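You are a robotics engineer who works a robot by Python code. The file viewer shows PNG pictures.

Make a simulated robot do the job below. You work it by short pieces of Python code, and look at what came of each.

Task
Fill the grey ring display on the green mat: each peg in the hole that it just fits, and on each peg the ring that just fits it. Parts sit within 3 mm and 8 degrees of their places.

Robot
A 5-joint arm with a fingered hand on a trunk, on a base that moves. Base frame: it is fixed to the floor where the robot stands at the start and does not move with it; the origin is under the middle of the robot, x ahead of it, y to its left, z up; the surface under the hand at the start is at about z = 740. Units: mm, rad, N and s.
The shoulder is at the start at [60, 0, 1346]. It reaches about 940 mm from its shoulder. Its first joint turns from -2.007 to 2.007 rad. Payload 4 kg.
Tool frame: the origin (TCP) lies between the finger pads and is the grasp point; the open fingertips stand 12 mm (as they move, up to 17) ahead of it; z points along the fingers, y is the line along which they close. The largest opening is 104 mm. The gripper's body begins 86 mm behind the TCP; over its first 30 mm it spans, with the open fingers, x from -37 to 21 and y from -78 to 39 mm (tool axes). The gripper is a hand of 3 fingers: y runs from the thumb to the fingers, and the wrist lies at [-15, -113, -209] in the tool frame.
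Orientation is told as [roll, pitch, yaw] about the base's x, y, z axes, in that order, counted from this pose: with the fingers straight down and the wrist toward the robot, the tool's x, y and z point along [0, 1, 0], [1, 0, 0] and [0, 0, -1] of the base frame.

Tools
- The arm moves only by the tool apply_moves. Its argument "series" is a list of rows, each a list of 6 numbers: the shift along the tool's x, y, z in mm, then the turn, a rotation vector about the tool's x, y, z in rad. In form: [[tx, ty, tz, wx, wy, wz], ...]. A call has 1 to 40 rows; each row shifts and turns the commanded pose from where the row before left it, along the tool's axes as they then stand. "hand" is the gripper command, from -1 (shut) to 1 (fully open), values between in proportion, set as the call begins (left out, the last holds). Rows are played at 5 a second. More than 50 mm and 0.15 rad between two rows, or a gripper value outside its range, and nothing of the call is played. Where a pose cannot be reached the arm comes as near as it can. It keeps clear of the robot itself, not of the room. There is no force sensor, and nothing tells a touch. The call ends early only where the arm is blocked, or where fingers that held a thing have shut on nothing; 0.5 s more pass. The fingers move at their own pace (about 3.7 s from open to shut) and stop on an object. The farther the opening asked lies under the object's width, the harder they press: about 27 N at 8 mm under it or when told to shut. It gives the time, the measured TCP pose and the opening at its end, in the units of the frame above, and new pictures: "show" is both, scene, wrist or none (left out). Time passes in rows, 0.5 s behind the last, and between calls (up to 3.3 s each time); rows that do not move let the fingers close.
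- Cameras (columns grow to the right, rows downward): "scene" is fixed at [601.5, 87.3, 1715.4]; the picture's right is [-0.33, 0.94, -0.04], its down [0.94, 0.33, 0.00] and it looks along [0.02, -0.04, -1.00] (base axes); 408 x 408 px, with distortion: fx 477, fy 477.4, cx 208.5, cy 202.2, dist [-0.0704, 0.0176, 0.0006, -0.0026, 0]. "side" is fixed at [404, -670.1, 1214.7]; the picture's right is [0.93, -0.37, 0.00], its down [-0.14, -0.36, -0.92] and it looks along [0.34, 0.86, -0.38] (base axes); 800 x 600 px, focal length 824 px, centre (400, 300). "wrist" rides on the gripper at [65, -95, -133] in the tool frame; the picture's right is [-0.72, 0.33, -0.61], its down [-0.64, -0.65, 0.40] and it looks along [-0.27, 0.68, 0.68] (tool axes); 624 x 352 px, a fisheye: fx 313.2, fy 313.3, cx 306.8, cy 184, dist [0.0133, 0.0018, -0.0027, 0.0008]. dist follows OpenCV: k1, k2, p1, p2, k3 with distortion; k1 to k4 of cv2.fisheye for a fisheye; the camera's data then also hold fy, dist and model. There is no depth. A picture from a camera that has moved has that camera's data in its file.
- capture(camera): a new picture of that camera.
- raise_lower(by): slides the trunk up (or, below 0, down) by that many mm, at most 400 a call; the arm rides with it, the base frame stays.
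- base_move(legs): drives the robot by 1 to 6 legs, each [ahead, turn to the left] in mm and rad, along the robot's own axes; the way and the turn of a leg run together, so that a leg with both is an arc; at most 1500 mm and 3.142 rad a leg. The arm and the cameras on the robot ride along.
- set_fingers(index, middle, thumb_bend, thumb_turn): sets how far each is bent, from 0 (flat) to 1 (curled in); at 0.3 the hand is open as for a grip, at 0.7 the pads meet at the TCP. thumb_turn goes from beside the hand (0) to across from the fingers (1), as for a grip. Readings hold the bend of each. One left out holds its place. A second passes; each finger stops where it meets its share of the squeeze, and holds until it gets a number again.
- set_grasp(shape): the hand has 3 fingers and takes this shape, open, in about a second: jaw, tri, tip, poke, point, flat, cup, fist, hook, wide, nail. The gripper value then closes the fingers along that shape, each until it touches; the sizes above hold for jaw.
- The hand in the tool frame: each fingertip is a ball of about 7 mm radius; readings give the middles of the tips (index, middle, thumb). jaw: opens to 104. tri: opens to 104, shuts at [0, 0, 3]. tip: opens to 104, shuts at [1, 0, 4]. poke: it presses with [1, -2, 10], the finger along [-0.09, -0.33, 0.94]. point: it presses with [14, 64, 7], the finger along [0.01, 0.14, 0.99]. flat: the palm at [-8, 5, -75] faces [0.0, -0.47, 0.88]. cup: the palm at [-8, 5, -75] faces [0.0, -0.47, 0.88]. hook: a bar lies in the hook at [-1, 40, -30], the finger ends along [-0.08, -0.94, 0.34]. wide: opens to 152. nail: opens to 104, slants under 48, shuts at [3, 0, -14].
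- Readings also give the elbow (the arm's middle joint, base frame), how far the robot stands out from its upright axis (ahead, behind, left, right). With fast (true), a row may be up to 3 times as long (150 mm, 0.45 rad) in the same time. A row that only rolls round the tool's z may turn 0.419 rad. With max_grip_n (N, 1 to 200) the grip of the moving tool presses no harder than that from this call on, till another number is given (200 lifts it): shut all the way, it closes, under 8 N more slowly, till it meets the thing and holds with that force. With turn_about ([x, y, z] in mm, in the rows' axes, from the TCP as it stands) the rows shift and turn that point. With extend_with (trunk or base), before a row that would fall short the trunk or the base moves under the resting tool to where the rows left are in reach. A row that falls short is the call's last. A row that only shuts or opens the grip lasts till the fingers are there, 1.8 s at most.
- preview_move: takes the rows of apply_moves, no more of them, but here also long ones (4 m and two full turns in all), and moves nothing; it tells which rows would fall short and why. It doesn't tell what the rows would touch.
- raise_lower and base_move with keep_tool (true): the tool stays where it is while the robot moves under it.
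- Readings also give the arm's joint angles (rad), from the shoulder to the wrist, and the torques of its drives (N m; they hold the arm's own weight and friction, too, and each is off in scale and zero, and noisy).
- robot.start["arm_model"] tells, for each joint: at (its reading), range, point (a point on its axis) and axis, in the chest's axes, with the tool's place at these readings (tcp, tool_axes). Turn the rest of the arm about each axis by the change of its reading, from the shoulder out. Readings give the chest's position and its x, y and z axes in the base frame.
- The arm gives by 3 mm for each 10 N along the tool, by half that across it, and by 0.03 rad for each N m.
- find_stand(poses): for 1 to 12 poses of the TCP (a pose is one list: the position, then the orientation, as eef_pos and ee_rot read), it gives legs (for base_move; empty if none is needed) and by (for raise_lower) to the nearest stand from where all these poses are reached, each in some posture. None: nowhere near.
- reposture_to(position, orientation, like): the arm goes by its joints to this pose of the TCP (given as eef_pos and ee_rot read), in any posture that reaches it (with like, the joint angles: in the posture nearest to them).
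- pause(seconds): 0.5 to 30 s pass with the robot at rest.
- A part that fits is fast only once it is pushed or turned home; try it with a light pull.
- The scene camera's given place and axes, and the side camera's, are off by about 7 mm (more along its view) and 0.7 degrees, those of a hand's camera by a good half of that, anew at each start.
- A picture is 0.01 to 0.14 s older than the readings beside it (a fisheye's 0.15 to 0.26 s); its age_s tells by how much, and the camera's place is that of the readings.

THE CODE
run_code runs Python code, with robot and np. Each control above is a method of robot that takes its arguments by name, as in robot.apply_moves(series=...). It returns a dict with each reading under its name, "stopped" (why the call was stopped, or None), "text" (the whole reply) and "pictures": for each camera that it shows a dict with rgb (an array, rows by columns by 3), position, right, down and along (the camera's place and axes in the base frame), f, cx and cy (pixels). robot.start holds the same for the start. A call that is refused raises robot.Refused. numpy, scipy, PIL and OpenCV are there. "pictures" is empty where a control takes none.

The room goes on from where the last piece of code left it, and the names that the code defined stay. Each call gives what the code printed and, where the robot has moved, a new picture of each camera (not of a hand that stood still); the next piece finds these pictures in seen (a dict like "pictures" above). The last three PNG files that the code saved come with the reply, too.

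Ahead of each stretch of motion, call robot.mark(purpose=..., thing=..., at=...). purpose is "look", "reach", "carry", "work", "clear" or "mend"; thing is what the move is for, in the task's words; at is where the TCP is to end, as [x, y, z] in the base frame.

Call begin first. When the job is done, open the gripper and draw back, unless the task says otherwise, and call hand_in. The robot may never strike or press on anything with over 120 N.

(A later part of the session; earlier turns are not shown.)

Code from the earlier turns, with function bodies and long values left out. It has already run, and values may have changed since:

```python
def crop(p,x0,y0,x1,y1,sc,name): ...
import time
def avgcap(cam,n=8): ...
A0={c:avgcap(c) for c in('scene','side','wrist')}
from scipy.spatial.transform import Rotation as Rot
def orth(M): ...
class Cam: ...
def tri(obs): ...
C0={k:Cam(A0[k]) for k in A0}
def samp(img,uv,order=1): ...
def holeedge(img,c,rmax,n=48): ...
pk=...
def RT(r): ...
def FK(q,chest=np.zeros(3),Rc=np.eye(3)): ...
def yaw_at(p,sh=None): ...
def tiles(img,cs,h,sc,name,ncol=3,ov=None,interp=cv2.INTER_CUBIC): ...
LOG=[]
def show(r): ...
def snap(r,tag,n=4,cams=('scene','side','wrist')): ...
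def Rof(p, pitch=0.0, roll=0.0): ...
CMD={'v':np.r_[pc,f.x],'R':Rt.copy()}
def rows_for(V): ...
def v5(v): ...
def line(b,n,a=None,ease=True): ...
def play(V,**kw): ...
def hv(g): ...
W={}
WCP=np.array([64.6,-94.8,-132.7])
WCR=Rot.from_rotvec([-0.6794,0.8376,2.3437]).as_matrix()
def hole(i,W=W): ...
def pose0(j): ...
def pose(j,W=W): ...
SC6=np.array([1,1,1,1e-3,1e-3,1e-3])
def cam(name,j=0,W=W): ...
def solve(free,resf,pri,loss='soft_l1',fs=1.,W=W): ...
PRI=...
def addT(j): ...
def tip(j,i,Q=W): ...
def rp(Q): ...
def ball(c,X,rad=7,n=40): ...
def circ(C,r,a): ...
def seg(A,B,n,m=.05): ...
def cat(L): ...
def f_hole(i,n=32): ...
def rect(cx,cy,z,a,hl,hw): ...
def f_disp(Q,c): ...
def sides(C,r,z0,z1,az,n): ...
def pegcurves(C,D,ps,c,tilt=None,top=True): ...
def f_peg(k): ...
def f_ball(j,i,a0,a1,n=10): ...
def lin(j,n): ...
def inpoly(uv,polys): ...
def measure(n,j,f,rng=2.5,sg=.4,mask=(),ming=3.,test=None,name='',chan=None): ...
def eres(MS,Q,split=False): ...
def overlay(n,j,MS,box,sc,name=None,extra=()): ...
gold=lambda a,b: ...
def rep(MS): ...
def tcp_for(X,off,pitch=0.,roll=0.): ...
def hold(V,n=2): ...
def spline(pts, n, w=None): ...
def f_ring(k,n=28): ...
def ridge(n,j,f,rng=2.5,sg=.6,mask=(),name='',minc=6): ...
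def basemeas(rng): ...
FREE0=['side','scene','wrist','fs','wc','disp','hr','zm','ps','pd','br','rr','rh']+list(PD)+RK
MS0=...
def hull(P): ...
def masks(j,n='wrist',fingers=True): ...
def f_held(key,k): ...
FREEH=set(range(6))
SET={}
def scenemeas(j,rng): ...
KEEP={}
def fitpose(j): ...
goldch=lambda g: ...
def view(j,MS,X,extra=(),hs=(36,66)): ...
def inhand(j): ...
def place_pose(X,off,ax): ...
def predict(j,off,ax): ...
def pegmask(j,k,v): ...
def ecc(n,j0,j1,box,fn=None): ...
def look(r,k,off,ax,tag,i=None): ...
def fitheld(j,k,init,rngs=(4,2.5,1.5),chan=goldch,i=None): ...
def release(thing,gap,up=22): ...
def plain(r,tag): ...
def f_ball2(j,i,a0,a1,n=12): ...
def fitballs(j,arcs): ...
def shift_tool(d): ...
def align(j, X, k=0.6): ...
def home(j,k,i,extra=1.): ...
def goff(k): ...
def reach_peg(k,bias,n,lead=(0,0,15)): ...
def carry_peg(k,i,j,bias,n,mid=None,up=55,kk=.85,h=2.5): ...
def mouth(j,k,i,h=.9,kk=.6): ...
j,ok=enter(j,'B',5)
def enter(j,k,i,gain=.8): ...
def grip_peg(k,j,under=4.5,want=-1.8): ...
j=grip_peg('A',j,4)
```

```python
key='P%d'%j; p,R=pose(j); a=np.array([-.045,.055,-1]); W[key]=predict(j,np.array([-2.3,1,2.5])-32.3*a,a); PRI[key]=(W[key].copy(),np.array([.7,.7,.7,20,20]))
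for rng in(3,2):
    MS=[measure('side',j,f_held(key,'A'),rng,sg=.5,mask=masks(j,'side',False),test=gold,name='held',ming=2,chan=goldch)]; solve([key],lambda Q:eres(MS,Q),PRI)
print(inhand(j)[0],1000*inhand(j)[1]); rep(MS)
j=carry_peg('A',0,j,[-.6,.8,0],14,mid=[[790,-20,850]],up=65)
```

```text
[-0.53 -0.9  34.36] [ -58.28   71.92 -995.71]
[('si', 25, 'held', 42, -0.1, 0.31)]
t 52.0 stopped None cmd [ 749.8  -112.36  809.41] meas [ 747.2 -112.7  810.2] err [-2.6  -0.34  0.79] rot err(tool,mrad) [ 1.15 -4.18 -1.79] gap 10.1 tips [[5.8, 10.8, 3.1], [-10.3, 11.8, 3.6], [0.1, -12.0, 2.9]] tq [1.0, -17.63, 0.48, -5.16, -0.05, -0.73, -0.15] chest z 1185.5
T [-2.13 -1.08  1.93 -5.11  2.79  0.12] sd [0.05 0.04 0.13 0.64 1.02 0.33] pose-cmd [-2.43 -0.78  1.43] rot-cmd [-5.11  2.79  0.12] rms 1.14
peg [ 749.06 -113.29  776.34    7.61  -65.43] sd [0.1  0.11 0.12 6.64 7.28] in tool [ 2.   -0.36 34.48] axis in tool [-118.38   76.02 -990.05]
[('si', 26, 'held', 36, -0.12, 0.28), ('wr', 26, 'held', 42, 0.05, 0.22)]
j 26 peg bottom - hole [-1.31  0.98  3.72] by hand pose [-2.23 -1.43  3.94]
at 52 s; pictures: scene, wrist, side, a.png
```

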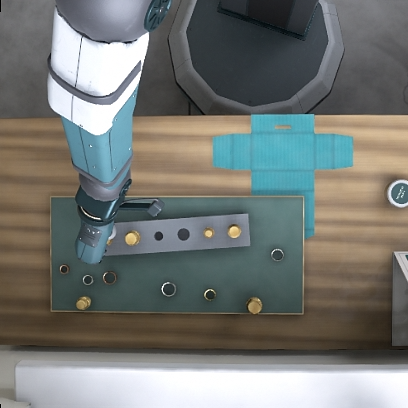

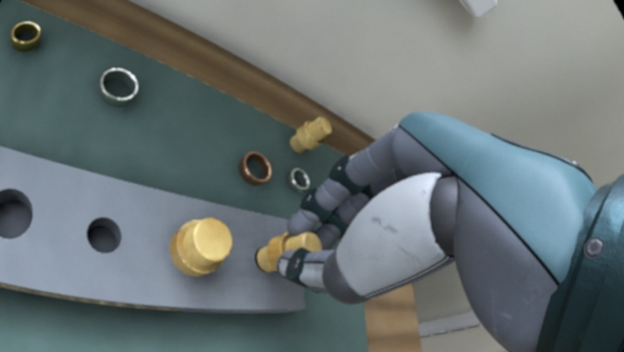

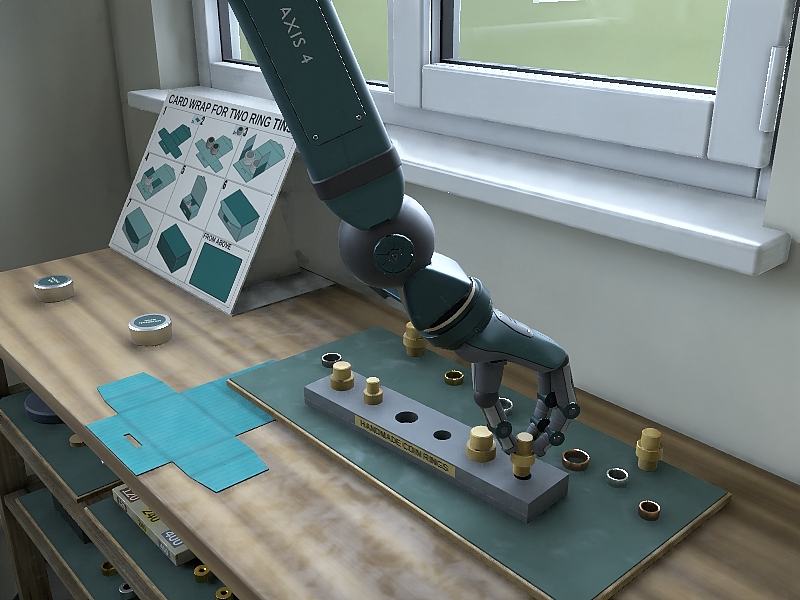

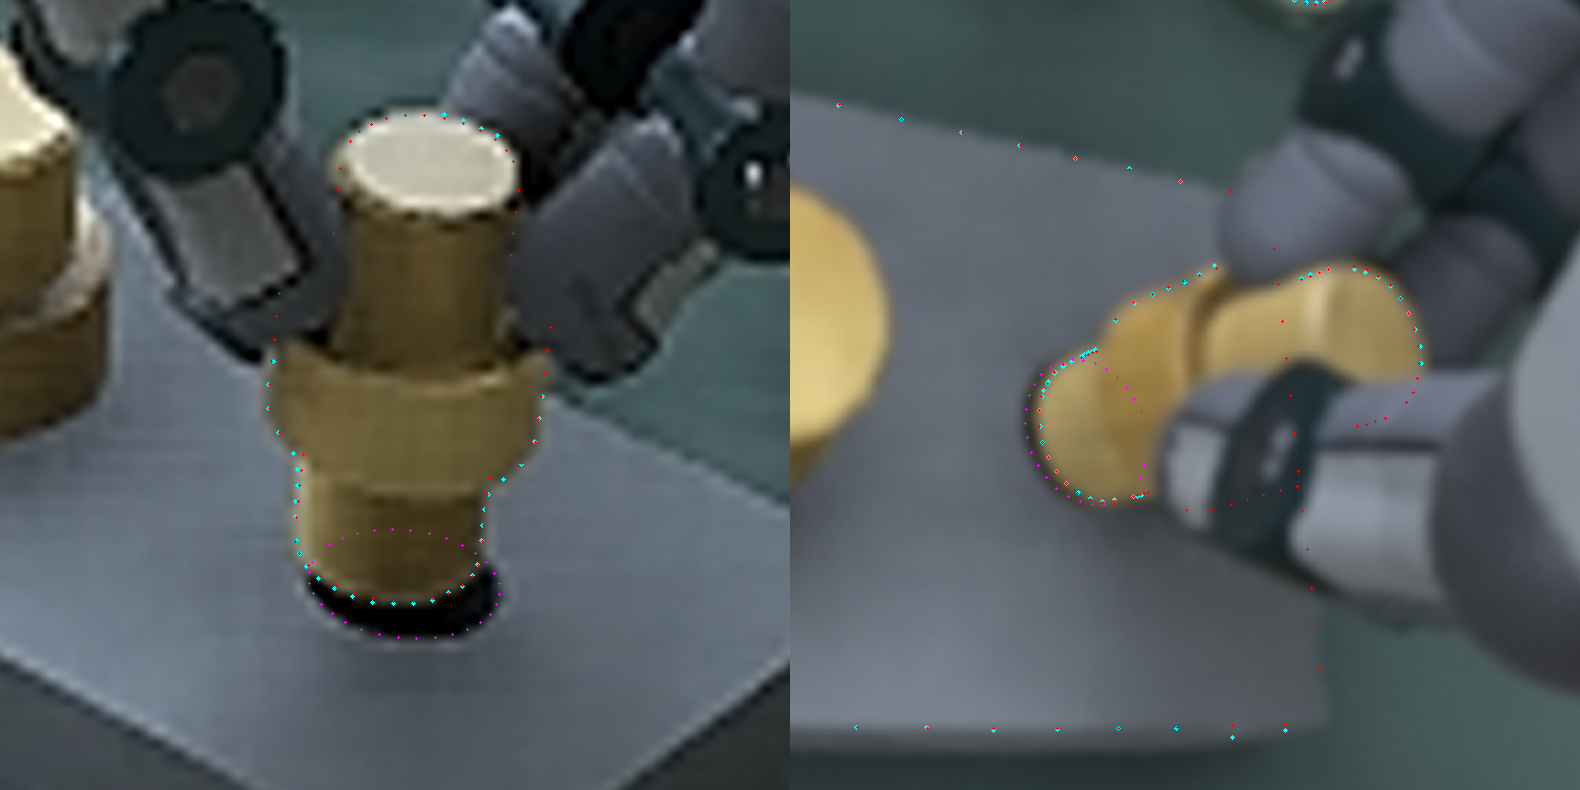

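```python
def dispcheck(j):
    sv=W['disp'].copy(); out=[]
    for jj in(0,j):
        W['disp']=sv.copy(); MS=[]
        for n in('side','scene'):
            MS+=[measure(n,jj,f_hole(i),2,sg=.25) for i in FREEH if i!=0]+[measure(n,jj,f_disp,2,sg=.25)]
        solve(['disp'],lambda Q:eres(MS,Q),{'disp':(sv,np.array([5,5,1e-3,.1,1e-3,1e-3,1e-3]))},fs=.5); out.append(W['disp'].copy())
    W['disp']=sv; d=out[1]-out[0]; print('display moved',d[:2],'mrad',d[3]*1000); return d
dispcheck(j)
def bigsolve(glob,blocks,iters=4,fs=1.):
    # blocks: list of (MS, local keys)
    free=list(glob)+[k for _,l in blocks for k in l]; free=list(dict.fromkeys(free)); idx=dict(zip(free,np.cumsum([0]+[len(W[k]) for k in free]))); N=sum(len(W[k]) for k in free)
    for it in range(iters):
        H=np.zeros((N,N));b=np.zeros(N);cost=0
        for MS,loc in blocks:
            r=eres(MS,W); w=1/(1+(r/fs)**2); J=np.zeros((len(r),N)); cost+=np.log1p((r/fs)**2).sum(); names={m['name'] for m in MS}; cams={m['n'] for m in MS}
            for k in list(glob)+list(loc):
                if (k in pk and k not in names) or (k in('side','scene') and k not in cams): continue
                for a in range(len(W[k])):
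                    Q=dict(W);Q[k]=W[k].copy();Q[k][a]+=1e-5;J[:,idx[k]+a]=(eres(MS,Q)-r)/1e-5
            H+=J.T@(J*w[:,None]);b+=J.T@(w*r)
        for k in free:
            sl=np.arange(idx[k],idx[k]+len(W[k]))
            if k in PRI: m,sg=PRI[k]; H[sl,sl]+=1/np.square(sg); b[sl]+=(W[k]-m)/np.square(sg)
            else: H[sl,sl]+=1e-4
        dx=-np.linalg.solve(H,b)
        for k in free: W[k]=W[k]+dx[idx[k]:idx[k]+len(W[k])]
        print(it,round(cost,1))
    sd=np.sqrt(np.diag(np.linalg.inv(H))); return {k:sd[idx[k]:idx[k]+len(W[k])] for k in free}
W['wk']=np.zeros(3); PRI['wk']=(0,np.array([5,3,2.]))
def cam(name,j=0,W=W):
    if name=='wrist':
        p,R=pose(j,W); c=Cam(A0['wrist'],p+R@WCP,R@WCR).adj(W['wrist']*SC6); c.cx+=W['wc'][0]; c.cy+=W['wc'][1]; c.dist=c.dist+np.r_[W['wk'][:2]*1e-3,0,0]; c.fy*=1+W['wk'][2]*1e-3
    else: c=C0[name].adj(W[name]*SC6)
    g=1+W['fs'][('scene','side','wrist').index(name)]*1e-3; c.f*=g;c.fy*=g
    return c
Wold={k:v.copy() for k,v in W.items()}
PRI['wc']=(0,2.); PRI['fs']=(0,np.array([5,5,8.]))
use=[6,7,9,13,14,16,18,20,21,24,26]
for jj in use:
    p,R=pose(jj); p0,R0=RT(LOG[jj]['r']); LOG[jj]['p0']=(p0,R0); W['T%d'%jj]=np.r_[p-p0,1000*Rot.from_matrix(R@R0.T).as_rotvec()]; PRI['T%d'%jj]=(0,np.array([.7,.7,.7,1.5,1.5,1.5]))
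t0=time.time()
sd=bigsolve(FREE0+['wk'],[(MS0,['T0','T1','T2','T4','T5'])]+[(KEEP[jj],['T%d'%jj]) for jj in use],5); print(time.time()-t0)
for k in sd: print(k,W[k],'d',W[k]-Wold[k],'sd',sd[k])
for jj in use: print(jj,LOG[jj]['tag'],pose(jj)[0]-LOG[jj]['r']['cmd'][:3],eres(KEEP[jj],W).std().round(2))
```

```text
display moved [-0.02 -0.02] mrad -0.06246485644179067
0 1795.3
1 1635.1
2 1611.5
3 1608.0
4 1607.4
16.05583119392395
side [-2.1  -0.73 -0.61  1.33  3.77  3.83] d [-0.38 -0.06  0.77  0.06  0.59  0.79] sd [1.05 0.74 2.27 0.78 1.21 0.69]
scene [ 3.04 -2.36  3.56 -0.22 -2.36  1.03] d [ 1.12  1.4   0.22  1.2  -0.89  1.24] sd [2.32 3.16 4.14 3.35 2.4  1.19]
wrist [-2.45 -1.31  4.03 -5.07  0.78 -4.67] d [ 0.15 -0.03  0.51 -3.47  0.66  1.43] sd [0.3  0.35 0.45 1.53 1.8  0.94]
fs [-0.04 -0.82 -6.22] d [ 0.04  0.02 -2.17] sd [4.29 2.63 1.1 ]
wc [0.48 1.46] d [0.63 0.72] sd [0.58 0.41]
disp [700.49   0.54 772.73   1.98  49.99 154.93  31.85] d [ 0.08  0.24  0.1  -0.   -0.01 -0.03 -0.06] sd [0.36 0.32 0.37 0.   0.06 0.19 0.04]
hr [ 7.97 10.98  9.2  12.19  7.21 10.19] d [-0.04 -0.01  0.16  0.05  0.08  0.01] sd [0.04 0.04 0.02 0.02 0.02 0.02]
zm [751.93] d [0.11] sd [0.4]
ps [-0.27  3.15 -0.61 13.67 25.11 38.63 -1.  ] d [-0.06 -0.07  0.05  0.02  0.1  -0.06  0.03] sd [0.07 0.07 0.08 0.17 1.99 0.12 0.12]
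pd [ 0.45  0.27  0.28 -0.2  -0.42 -0.39] d [ 0.21  0.1   0.11  0.05 -0.23 -0.24] sd [0.14 0.15 0.14 0.16 0.15 0.16]
br [7.   7.18 7.7 ] d [ 0.    0.15 -0.04] sd [0.4  0.25 0.28]
rr [11.45 10.4  13.33 12.23  9.2   8.38] d [-0.15 -0.01  0.   -0.07 -0.1  -0.03] sd [0.04 0.03 0.03 0.05 0.05 0.07]
rh [7.66 7.37 7.31 7.21 7.28 7.46] d [ 0.08 -0.03 -0.   -0.08 -0.21  0.04] sd [0.19 0.13 0.14 0.13 0.14 0.15]
A [701.67 249.7 ] d [0.35 0.04] sd [0.48 0.44]
B [753.58 253.8 ] d [0.32 0.  ] sd [0.51 0.46]
C [776.75 201.44] d [0.15 0.01] sd [0.48 0.41]
D [832.91 -32.04] d [-0.13 -0.  ] sd [0.43 0.36]
E [871.03 -82.61] d [-0.27  0.07] sd [0.47 0.39]
F [ 888.42 -120.97] d [-0.26  0.14] sd [0.49 0.42]
R1 [668.49 213.44] d [0.26 0.12] sd [0.45 0.41]
R2 [788.79 113.38] d [0.12 0.06] sd [0.43 0.36]
R3 [806.26  31.2 ] d [ 0.04 -0.  ] sd [0.42 0.34]
R4 [825.44 -89.72] d [-0.13  0.14] sd [0.44 0.38]
R5 [ 845.05 -130.77] d [-0.05  0.25] sd [0.46 0.41]
R6 [ 841.31 -184.28] d [-0.28  0.08] sd [0.49 0.45]
wk [-0.81  2.13  3.08] d [-0.81  2.13  3.08] sd [1.36 0.98 0.76]
T0 [-0.38 -0.49  0.03 -1.52 -2.73 -0.23] d [ 0.32 -0.18  0.13 -0.7  -1.34 -0.95] sd [0.42 0.41 0.37 0.79 0.89 0.71]
T1 [-2.05 -0.51  0.92 -2.1  -3.3  -0.34] d [ 0.04 -0.36 -0.12 -0.68 -2.16 -0.99] sd [0.4  0.35 0.41 0.89 1.13 0.67]
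T2 [ 0.56  0.75 -0.47 -1.06 -1.16 -0.87] d [ 0.16  0.23  0.18 -0.71 -1.76 -1.24] sd [0.32 0.27 0.29 0.75 0.87 0.69]
T4 [ 0.2  -0.11 -0.07  0.41 -0.2  -0.28] d [-0.02 -0.02  0.29  0.47 -1.89  0.19] sd [0.19 0.19 0.19 0.78 0.99 0.52]
T5 [ 0.1  -0.06  0.72 -0.45  0.17 -1.37] d [-0.06 -0.17  0.29 -0.45 -0.16 -0.29] sd [0.25 0.24 0.22 1.15 1.81 0.83]
T6 [-0.95  0.51 -0.21 -0.36 -0.16 -0.68] d [-0.04 -0.09  0.26 -0.06  0.01  0.16] sd [0.24 0.24 0.22 0.96 1.47 0.74]
T7 [ 0.22  0.38  1.09  0.27 -2.32 -1.66] d [-0.06  0.07  0.53  0.01  0.03  0.61] sd [0.21 0.21 0.2  0.84 0.84 0.55]
T9 [-0.08 -0.5   1.8  -1.    0.15 -1.66] d [-0.27 -0.3   1.4   0.77  0.44 -1.25] sd [0.22 0.21 0.2  0.84 0.84 0.55]
T13 [ 0.55  0.87 -0.75 -0.37 -0.2   1.02] d [ 1.35 -0.3  -2.31  0.87 -0.85 -0.8 ] sd [0.29 0.28 0.24 1.26 1.48 0.86]
T14 [ 0.02 -1.47 -0.52 -0.87  1.9   0.07] d [ 1.25 -0.41 -0.88  1.83 -3.53 -1.53] sd [0.2  0.19 0.2  0.6  0.86 0.53]
T16 [-0.35  1.03 -0.99  1.22  0.   -0.64] d [ 0.7   1.74 -0.78  2.12 -5.53 -0.12] sd [0.2  0.19 0.2  0.61 0.88 0.54]
T18 [-0.38  0.45 -0.62 -0.11  0.28  1.2 ] d [ 0.03  0.82 -0.07  0.26 -0.52  0.46] sd [0.36 0.35 0.38 1.42 1.38 1.21]
T20 [ 0.8   0.38 -0.51  0.64  1.12  0.25] d [ 0.27  0.75 -1.57  4.15 -2.82 -2.99] sd [0.23 0.22 0.21 0.69 0.88 0.6 ]
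T21 [-0.45 -0.84 -1.21 -0.46  2.08  2.28] d [-0.74 -0.12 -1.62  0.8   1.43  0.97] sd [0.24 0.23 0.21 0.69 0.89 0.61]
T24 [ 0.39  0.16 -0.37  0.53  0.57 -0.  ] d [ 1.3   0.13  0.02  0.53 -0.14  2.21] sd [0.38 0.36 0.42 1.4  1.42 1.17]
T26 [ 0.14 -0.46  0.98 -0.2   0.53 -0.15] d [ 2.27  0.62 -0.95  4.91 -2.26 -0.27] sd [0.25 0.25 0.22 0.83 0.96 0.57]
6 gripD [-0.1   0.37  0.29] 0.39
7 aboveH1 [-0.85  0.01 -0.3 ] 0.51
9 inH1 [-0.16  0.13  0.21] 0.54
13 gripE2 [-1.23  1.35  1.13] 0.38
14 aboveH4 [-1.45 -0.55  0.26] 0.53
16 inH4 [-1.28 -0.21 -0.21] 0.61
18 atB [-0.43 -0.25 -0.6 ] 0.9
20 above5 [0.36 0.15 1.03] 0.49
21 mouth5 [ 0.11 -0.19  0.35] 0.6
24 atA [-1.06  0.18 -0.39] 0.69
26 above0 [-2.46 -0.8   1.77] 0.98
at 52 s; pictures: none, as the robot has not moved
```

```python
M1=fitpose(j); rep(M1); M2=fitheld(j,'A',W['P%d'%j]); print(W['P%d'%j][:3]-hole(0))
off,ax=inhand(j); g=align(j,hole(0)+[0,0,1.5],.85); print(g-CMD['v'])
r=play(hold(line(g,2),3)); j=look(r,'A',off,ax,'mouth0',0)
```

```text
T [ 0.14 -0.46  0.98 -0.21  0.6  -0.14] sd [0.04 0.04 0.11 0.58 0.84 0.31] pose-cmd [-2.46 -0.8   1.77] rot-cmd [-4.26  2.45  1.33] rms 0.99
[('wr', 26, 'h0', 5, 1.32, 0.63), ('wr', 26, 'h2', 32, -0.08, 0.11), ('wr', 26, 'h3', 18, -0.09, 0.09), ('wr', 26, 'disp', 47, 0.0, 0.32), ('wr', 26, 'F', 57, -0.01, 0.43), ('wr', 26, 'R3', 28, 0.0, 0.16), ('wr', 26, 'R4', 28, -0.01, 0.27), ('wr', 26, 'R5', 28, -0.05, 0.22), ('wr', 26, 'R2', 28, -0.04, 0.18)]
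peg [ 748.96 -113.11  776.51    8.94  -71.8 ] sd [0.1  0.11 0.12 6.6  7.21] in tool [ 2.16 -0.46 34.64] axis in tool [-123.58   78.35 -989.24]
[('si', 26, 'held', 37, -0.2, 0.28), ('wr', 26, 'held', 43, 0.04, 0.24)]
[-1.33  0.97  3.78]
[ 0.93  0.99 -2.34 -0.02 -0.09]
t 53.1 stopped None cmd [ 750.74 -111.37  807.06] meas [ 747.5 -113.   808.6] err [-3.24 -1.63  1.54] rot err(tool,mrad) [-0.46 -2.85  0.31] gap 10.1 tips [[5.4, 12.3, 2.5], [-10.3, 11.8, 3.6], [0.1, -12.0, 2.9]] tq [0.33, -18.53, 0.16, -4.93, 0.09, -0.68, -0.05] chest z 1185.5
T [-1.93 -0.85  1.47 -3.74 -1.2   0.09] sd [0.04 0.04 0.13 0.73 0.95 0.33] pose-cmd [-2.23 -0.55  0.97] rot-cmd [-3.74 -1.2   0.09] rms 0.53
peg [ 750.53 -113.71  773.6    -3.41  -14.09] sd [0.11 0.11 0.11 6.06 6.25] in tool [ 2.24 -0.57 34.46] axis in tool [-126.45   76.44 -989.02]
[('si', 27, 'held', 41, -0.29, 0.23), ('wr', 27, 'held', 43, 0.05, 0.26)]
j 27 peg bottom - hole [0.24 0.37 0.87] by hand pose [0.36 0.26 0.71]
at 53 s; pictures: scene, wrist, side, a.png
```

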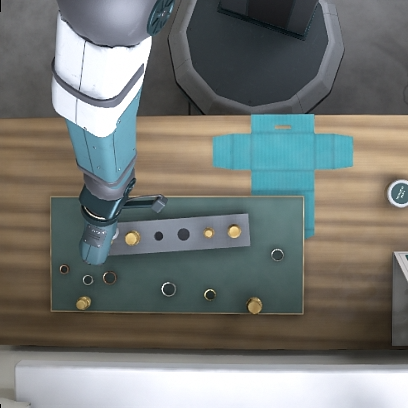

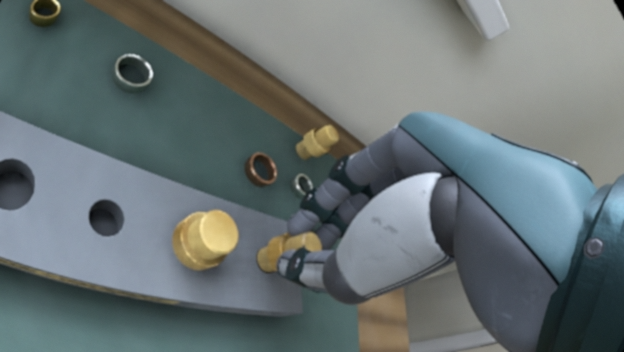

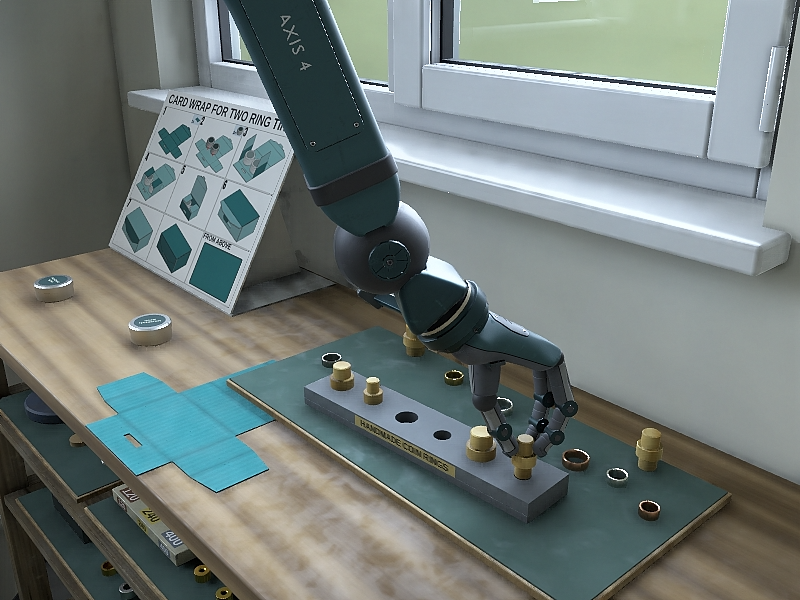

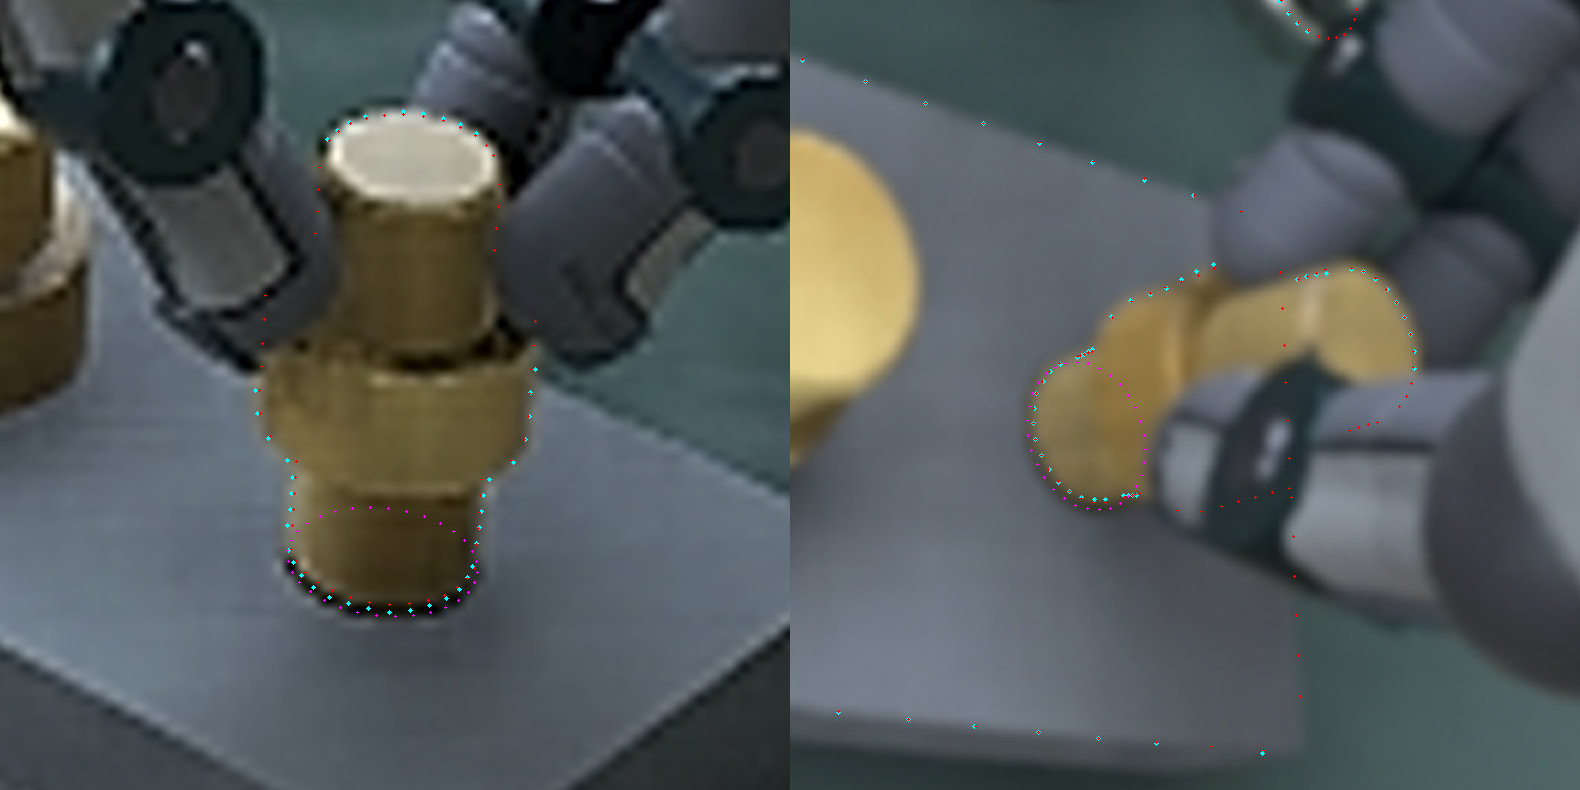

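```python
j,ok=enter(j,'A',0)
if ok: j=home(j,'A',0,extra=.7)
```

```text
t 54.0 stopped None cmd [ 750.54 -111.66  802.99] meas [ 748.  -113.6  804. ] err [-2.54 -1.94  1.01] rot err(tool,mrad) [-0.52 -2.8  -0.23] gap 10.1 tips [[5.4, 12.3, 2.5], [-10.3, 11.8, 3.6], [0.1, -12.0, 2.9]] tq [0.82, -18.23, 0.62, -4.98, 0.0, -0.74, -0.14] chest z 1185.5
T [-1.74 -0.5   2.93 -2.75 -0.87 -0.27] sd [0.04 0.04 0.12 0.72 0.95 0.33] pose-cmd [-2.04 -0.2   2.43] rot-cmd [-2.75 -0.87 -0.27] rms 0.48
peg [ 750.2  -113.47  770.64   24.57  -32.26] sd [ 0.21  0.21  0.31 15.04 13.94] in tool [ 2.41 -0.93 34.77] axis in tool [-141.24  105.09 -984.38]
[('si', 28, 'held', 15, -0.31, 0.3), ('wr', 28, 'held', 29, -0.05, 0.27)]
j 28 peg bottom - hole [-0.09  0.62 -2.09] by hand pose [ 0.23  0.46 -1.74]
t 55.3 stopped None cmd [ 749.99 -111.33  791.58] meas [ 748.1 -112.3  793.2] err [-1.89 -0.97  1.62] rot err(tool,mrad) [-3.57  0.25 -0.55] gap 10.3 tips [[6.0, 10.8, 3.5], [-10.3, 11.8, 3.6], [0.1, -12.0, 2.9]] tq [-0.31, -15.74, 0.48, -3.87, -0.01, -0.3, -0.07] chest z 1185.6
T [-1.22 -0.43  3.25 -3.99 -3.   -0.61] sd [0.04 0.03 0.12 0.88 0.95 0.36] pose-cmd [-1.52 -0.13  2.75] rot-cmd [-3.99 -3.   -0.61] rms 0.59
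peg [ 750.68 -113.44  760.02   -9.21  -10.72] sd [ 0.43  0.41  0.25 20.54 18.94] in tool [ 2.07 -0.43 34.37] axis in tool [-123.67   72.26 -989.69]
[('si', 29, 'held', 13, -0.05, 0.14), ('wr', 29, 'held', 20, 0.05, 0.19)]
j 29 peg bottom - hole [  0.38   0.64 -12.7 ] by hand pose [ -0.06   0.98 -13.18]
at 55 s; pictures: scene, wrist, side, a.png
```

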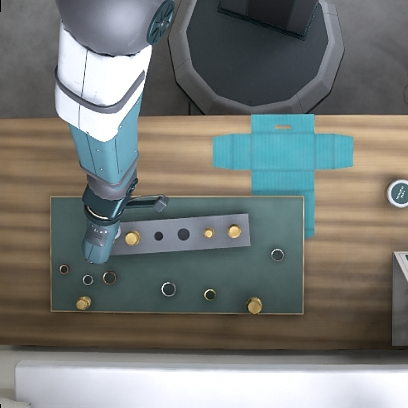

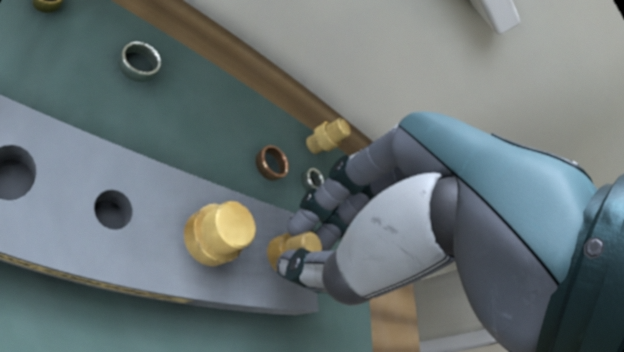

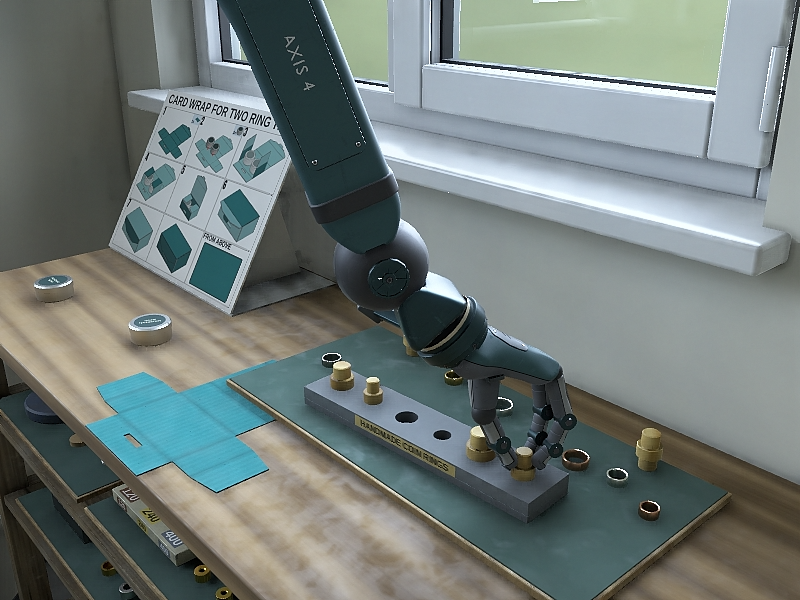

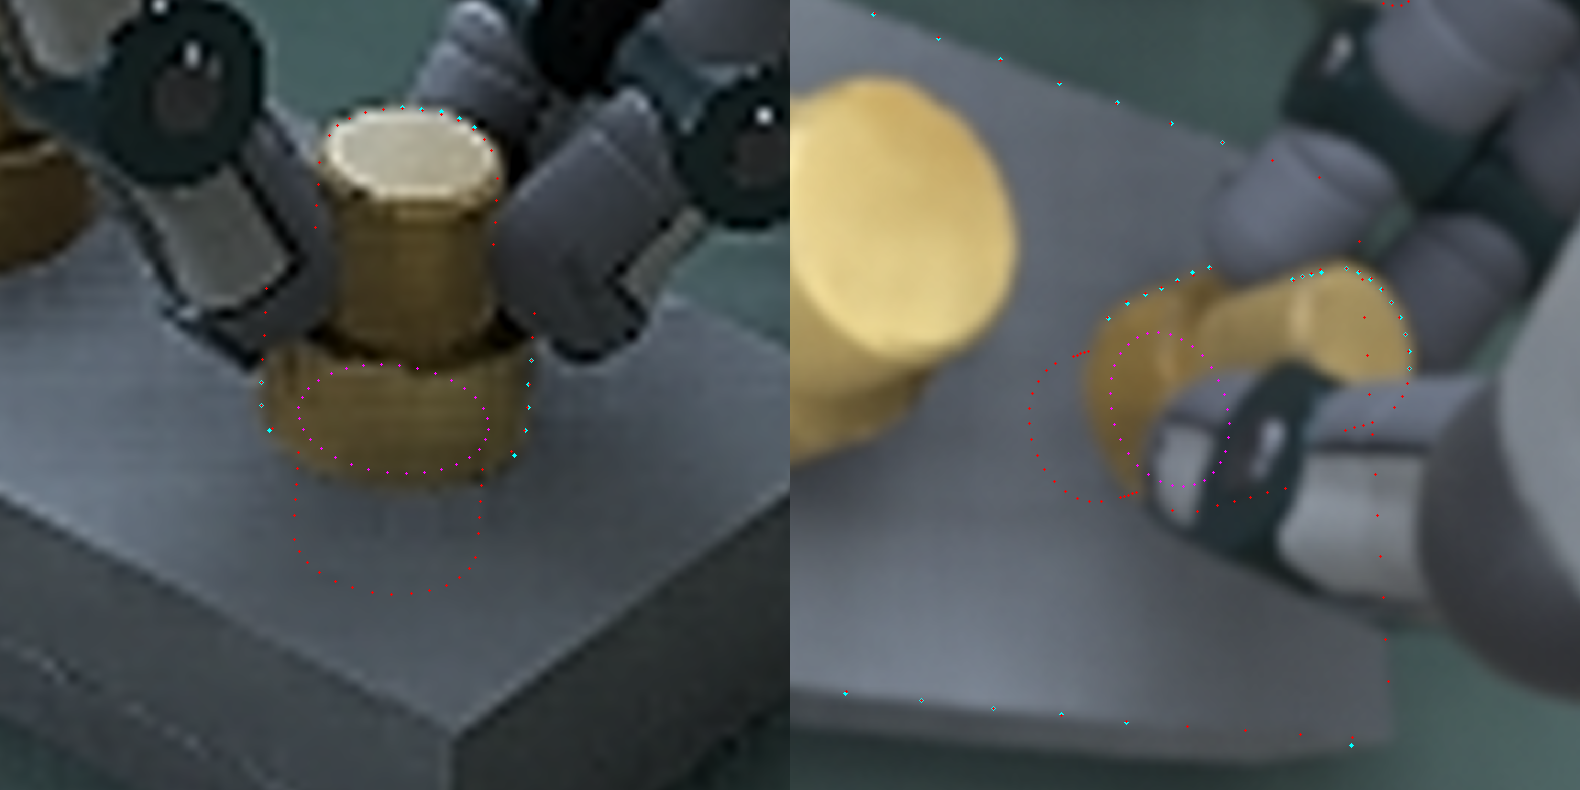

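```python
SET['A']=0; FREEH.discard(0)
release('16 mm peg',31,up=23)
def look(r,k,off,ax,tag,i=None):
    snap(r,tag); j=len(LOG)-1; addT(j); PRI['T%d'%j]=(0,np.array([.8,.8,.9,2,2,1.5]))
    LOG[j]['heldmask']=pegmask(j,k,predict(j,off,ax))
    M1=fitpose(j); M2=fitheld(j,k,predict(j,off,ax),chan=goldch,i=i); view(j,M1+M2,W['P%d'%j][:3]+[0,0,15],extra=[] if i is None else [f_hole(i)]); LOG[j]['M2']=M2
    if i is not None: print('j',j,'peg bottom - hole',W['P%d'%j][:3]-hole(i),'by hand pose',predict(j,off,ax)[:3]-hole(i))
    return j
j=reach_peg('F',[-2,.3,1.],9)
```

```text
t 57.2 stopped None cmd [ 749.99 -111.33  814.58] meas [ 749.  -111.3  814.1] err [-0.99  0.03 -0.48] rot err(tool,mrad) [ 1.51  0.17 -0.1 ] gap 30.0 tips [[6.1, 23.0, 4.2], [-10.5, 21.8, 4.6], [0.2, -24.7, 2.9]] tq [0.94, -18.77, 0.48, -4.74, -0.04, -0.67, -0.15] chest z 1185.5
t 59.4 stopped None cmd [ 889.69 -118.8   787.03] meas [ 888.1 -119.1  786.4] err [-1.59 -0.3  -0.63] rot err(tool,mrad) [-0.01 -4.   -5.34] gap 30.0 tips [[6.1, 23.0, 4.2], [-10.5, 21.8, 4.6], [0.2, -24.7, 2.9]] tq [0.66, -22.5, 0.32, -7.39, 0.03, -0.73, -0.1] chest z 1185.5
want [-2.3   1.15 36.1 ]
T [-0.73  0.29  0.6   0.14  0.26 -1.17] sd [0.11 0.19 0.37 1.96 1.99 1.23] pose-cmd [-2.32 -0.   -0.03] rot-cmd [-3.8   0.97  4.17] rms 0.51
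peg [ 888.49 -121.13  751.66    5.82    0.99] sd [0.15 0.13 0.12 6.34 5.96] in tool [-1.95  1.52 35.35] axis in tool [  -1.91    5.28 -999.98]
[('si', 30, 'held', 52, -0.3, 0.22), ('wr', 30, 'held', 41, -0.08, 0.62)]
at 59 s; pictures: scene, wrist, side, a.png
```

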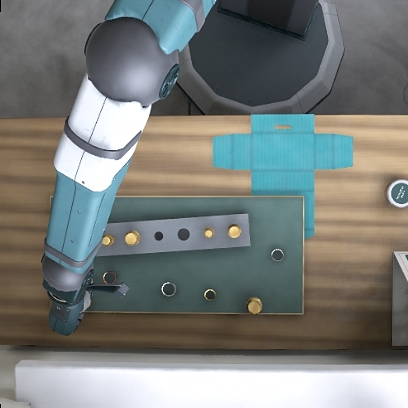

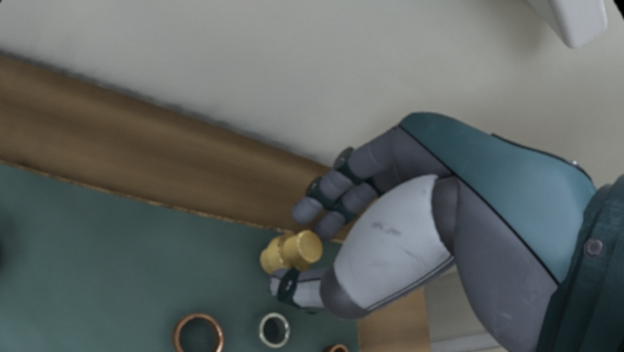

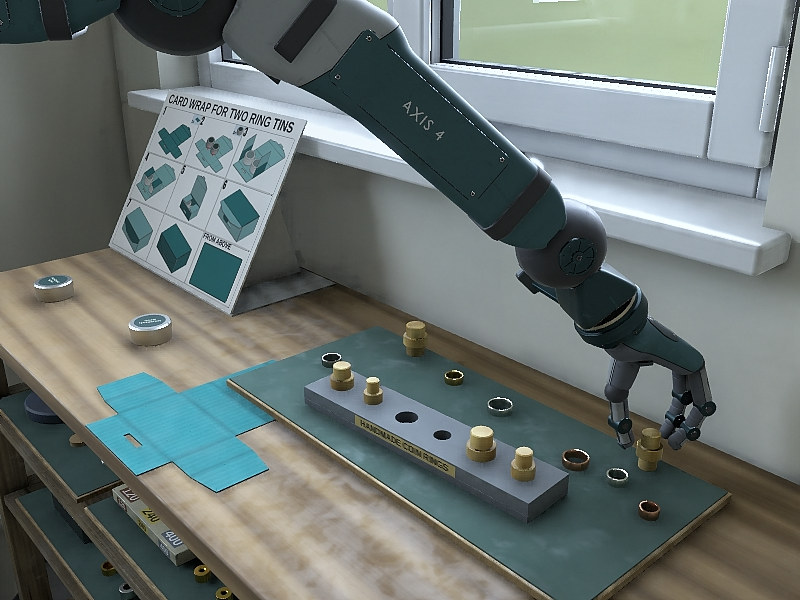

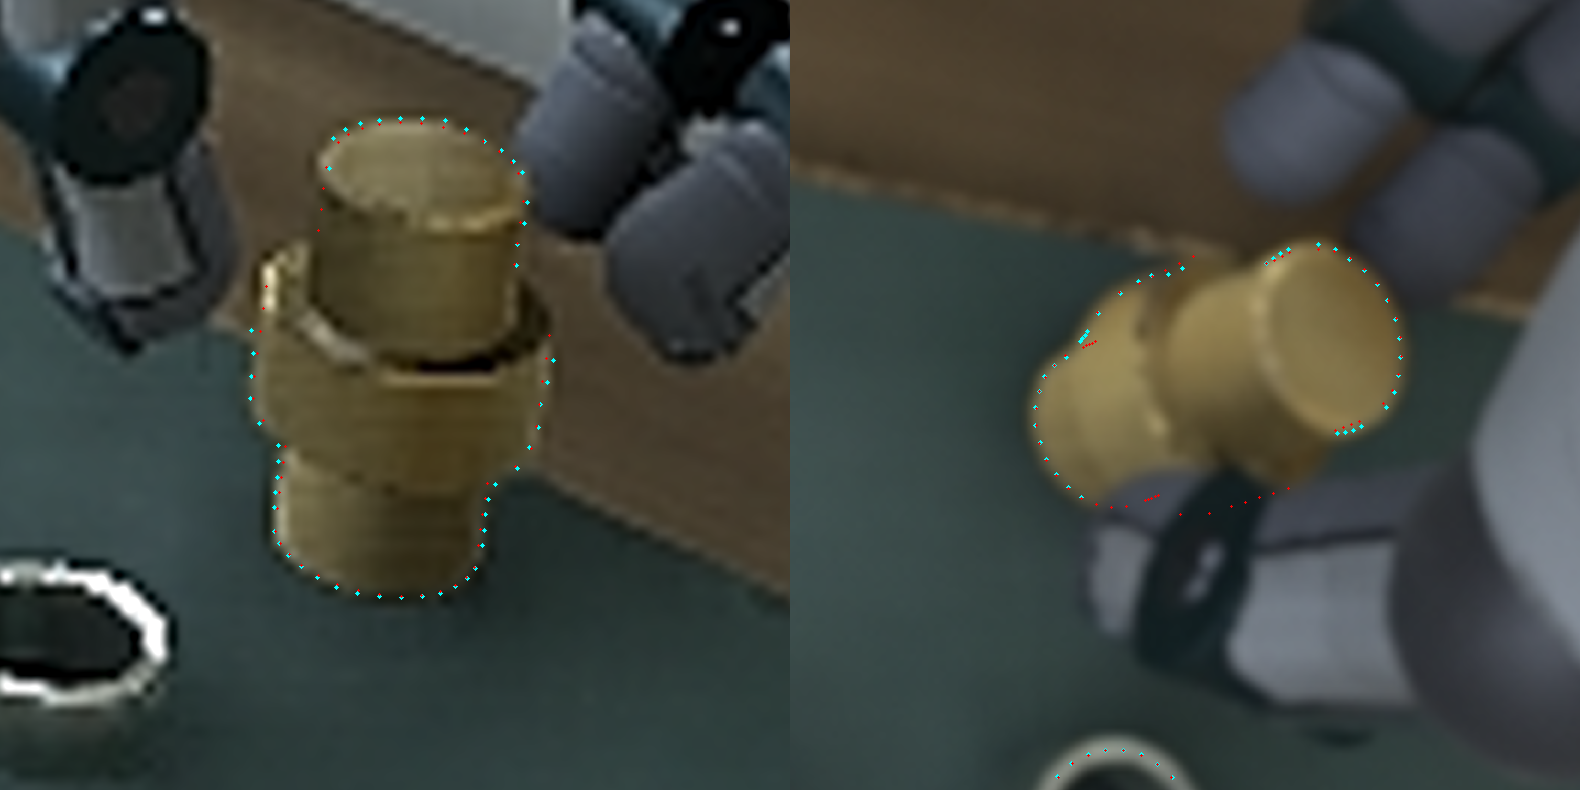

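```python
j=grip_peg('F',j,4.5,want=-2.2)
def gripok(j):
    off,ax=inhand(j); gp=off+32.3*ax; print('grip point',gp); return -4.6<gp[0]<1 and np.hypot(*ax[:2])<.14
if gripok(j): j=carry_peg('F',2,j,[-1.5,-.4,.5],11,mid=[[795,-28,835]],kk=1.)
```

```text
t 60.9 stopped None cmd [ 889.69 -118.8   787.03] meas [ 888.1 -119.1  786.8] err [-1.59 -0.3  -0.23] rot err(tool,mrad) [-2.01 -3.99 -5.34] gap 13.0 tips [[5.8, 12.9, 2.6], [-10.9, 14.1, 4.2], [0.3, -12.0, 4.0]] tq [0.73, -21.77, 0.4, -7.12, -0.02, -0.62, -0.12] chest z 1185.5
T [-0.47  0.38  0.18  0.14  0.21 -0.62] sd [0.11 0.2  0.37 1.97 1.99 1.24] pose-cmd [-2.07  0.08 -0.05] rot-cmd [-4.15 -1.05  4.72] rms 0.52
peg [ 888.31 -117.9   752.36   60.67  -87.83] sd [0.13 0.12 0.14 7.23 7.16] in tool [ 1.06  0.46 34.62] axis in tool [ -79.61   76.7  -993.87]
[('si', 31, 'held', 42, -0.39, 0.37), ('wr', 31, 'held', 39, 0.04, 0.38)]
grip point [-1.51  2.94  2.52]
t 63.9 stopped None cmd [708.77 -20.41 809.19] meas [708.9 -21.  808.9] err [ 0.13 -0.59 -0.29] rot err(tool,mrad) [2.01 2.7  2.9 ] gap 12.5 tips [[5.8, 12.9, 2.6], [-10.9, 14.1, 4.2], [0.1, -12.4, 3.0]] tq [0.56, -17.51, 0.6, -3.97, -0.04, -0.64, -0.1] chest z 1185.5
T [-0.53  0.67 -0.03 -0.76 -1.48 -1.2 ] sd [0.06 0.05 0.1  0.63 0.9  0.35] pose-cmd [-0.4   0.08 -0.32] rot-cmd [ 2.09  0.4  -4.03] rms 0.55
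peg [711.41 -21.85 774.23  -5.62 -25.61] sd [0.12 0.11 0.12 6.88 6.03] in tool [ 1.08  0.33 34.79] axis in tool [-102.84   69.84 -992.24]
[('si', 32, 'held', 44, -0.21, 0.18), ('wr', 32, 'held', 41, -0.05, 0.22)]
j 32 peg bottom - hole [0.96 0.54 1.5 ] by hand pose [1.08 0.54 1.68]
at 64 s; pictures: scene, wrist, side, a.png
```

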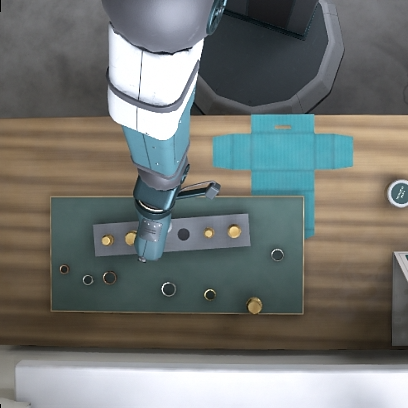

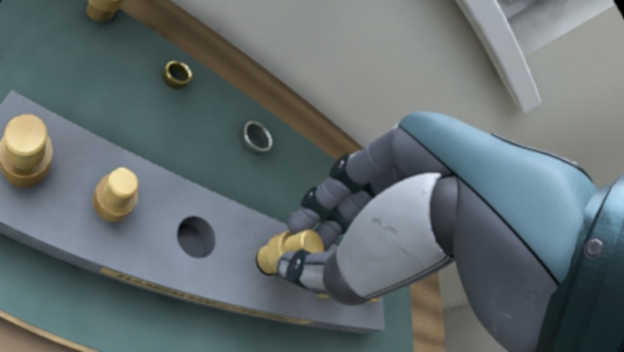

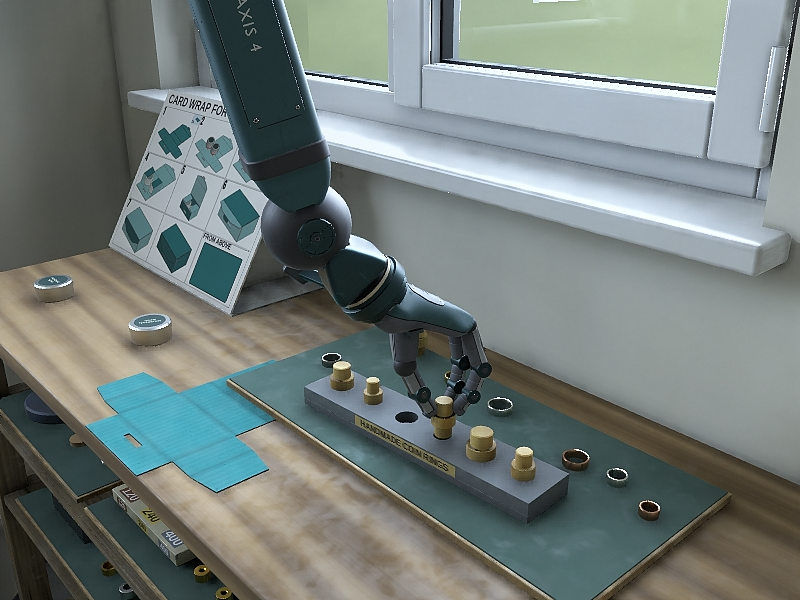

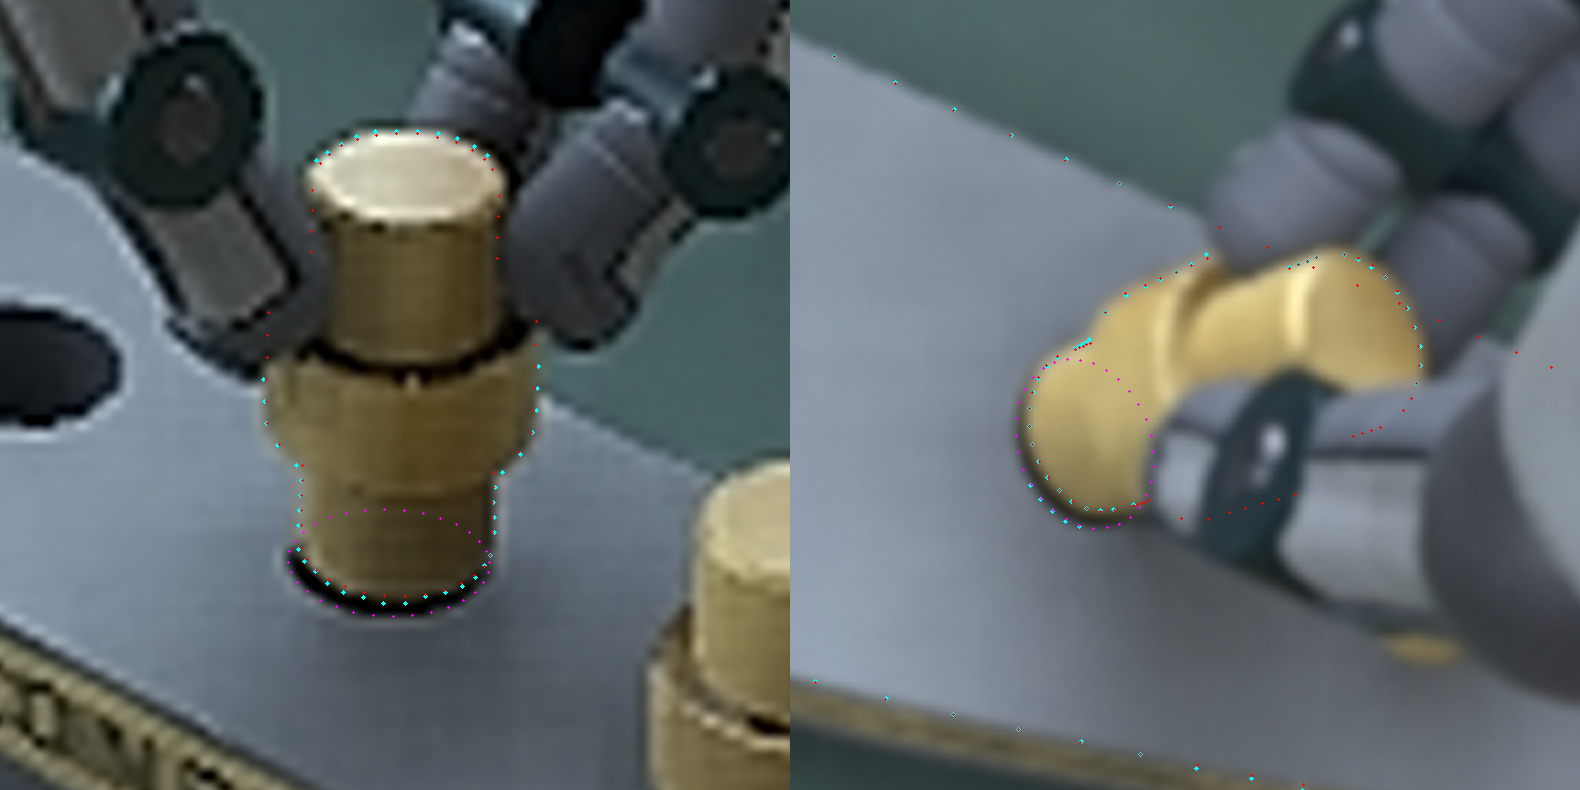

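```python
j,ok=enter(j,'F',2,gain=.9)
if ok: j=home(j,'F',2,extra=.7)
```

```text
t 65.0 stopped None cmd [707.9  -20.89 804.49] meas [707.1 -21.1 802.8] err [-0.8  -0.21 -1.69] rot err(tool,mrad) [1.93 2.78 1.95] gap 12.6 tips [[5.8, 12.9, 2.6], [-10.9, 14.1, 4.2], [0.1, -12.4, 3.0]] tq [1.02, -16.53, 0.18, -3.94, -0.02, -0.71, -0.18] chest z 1185.5
T [-0.02  0.39  2.19 -0.56 -1.19 -1.63] sd [0.06 0.05 0.1  0.62 0.9  0.37] pose-cmd [-0.82  0.17  0.5 ] rot-cmd [ 2.3   0.69 -3.5 ] rms 0.57
peg [709.89 -22.03 770.07  11.09 -39.97] sd [ 0.26  0.22  0.24 15.29 11.54] in tool [ 1.3   0.09 35.03] axis in tool [-117.38   85.67 -989.39]
[('si', 33, 'held', 21, -0.19, 0.38), ('wr', 33, 'held', 25, -0.06, 0.33)]
j 33 peg bottom - hole [-0.56  0.35 -2.65] by hand pose [-0.34  0.15 -2.38]
t 66.2 stopped None cmd [708.07 -20.15 793.64] meas [707.3 -21.3 794.4] err [-0.77 -1.15  0.76] rot err(tool,mrad) [0.05 0.67 3.45] gap 12.8 tips [[5.8, 12.9, 2.6], [-10.7, 15.2, 3.8], [0.1, -12.4, 3.0]] tq [1.24, -15.61, 0.5, -1.62, -0.01, -0.12, -0.24] chest z 1185.6
T [-0.01  1.02 -0.04  0.59 -1.14 -1.39] sd [0.06 0.05 0.11 0.62 0.93 0.38] pose-cmd [-0.78 -0.13  0.71] rot-cmd [ 1.53 -1.33 -4.76] rms 0.62
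peg [710.08 -22.57 759.96   5.09   2.02] sd [ 0.47  0.37  0.21 21.07 15.56] in tool [ 0.32  0.01 34.58] axis in tool [ -76.27   83.22 -993.61]
[('si', 34, 'held', 17, -0.18, 0.11), ('wr', 34, 'held', 21, 0.04, 0.32)]
j 34 peg bottom - hole [ -0.37  -0.19 -12.77] by hand pose [ -0.28   0.76 -13.28]
at 66 s; pictures: scene, wrist, side, a.png
```

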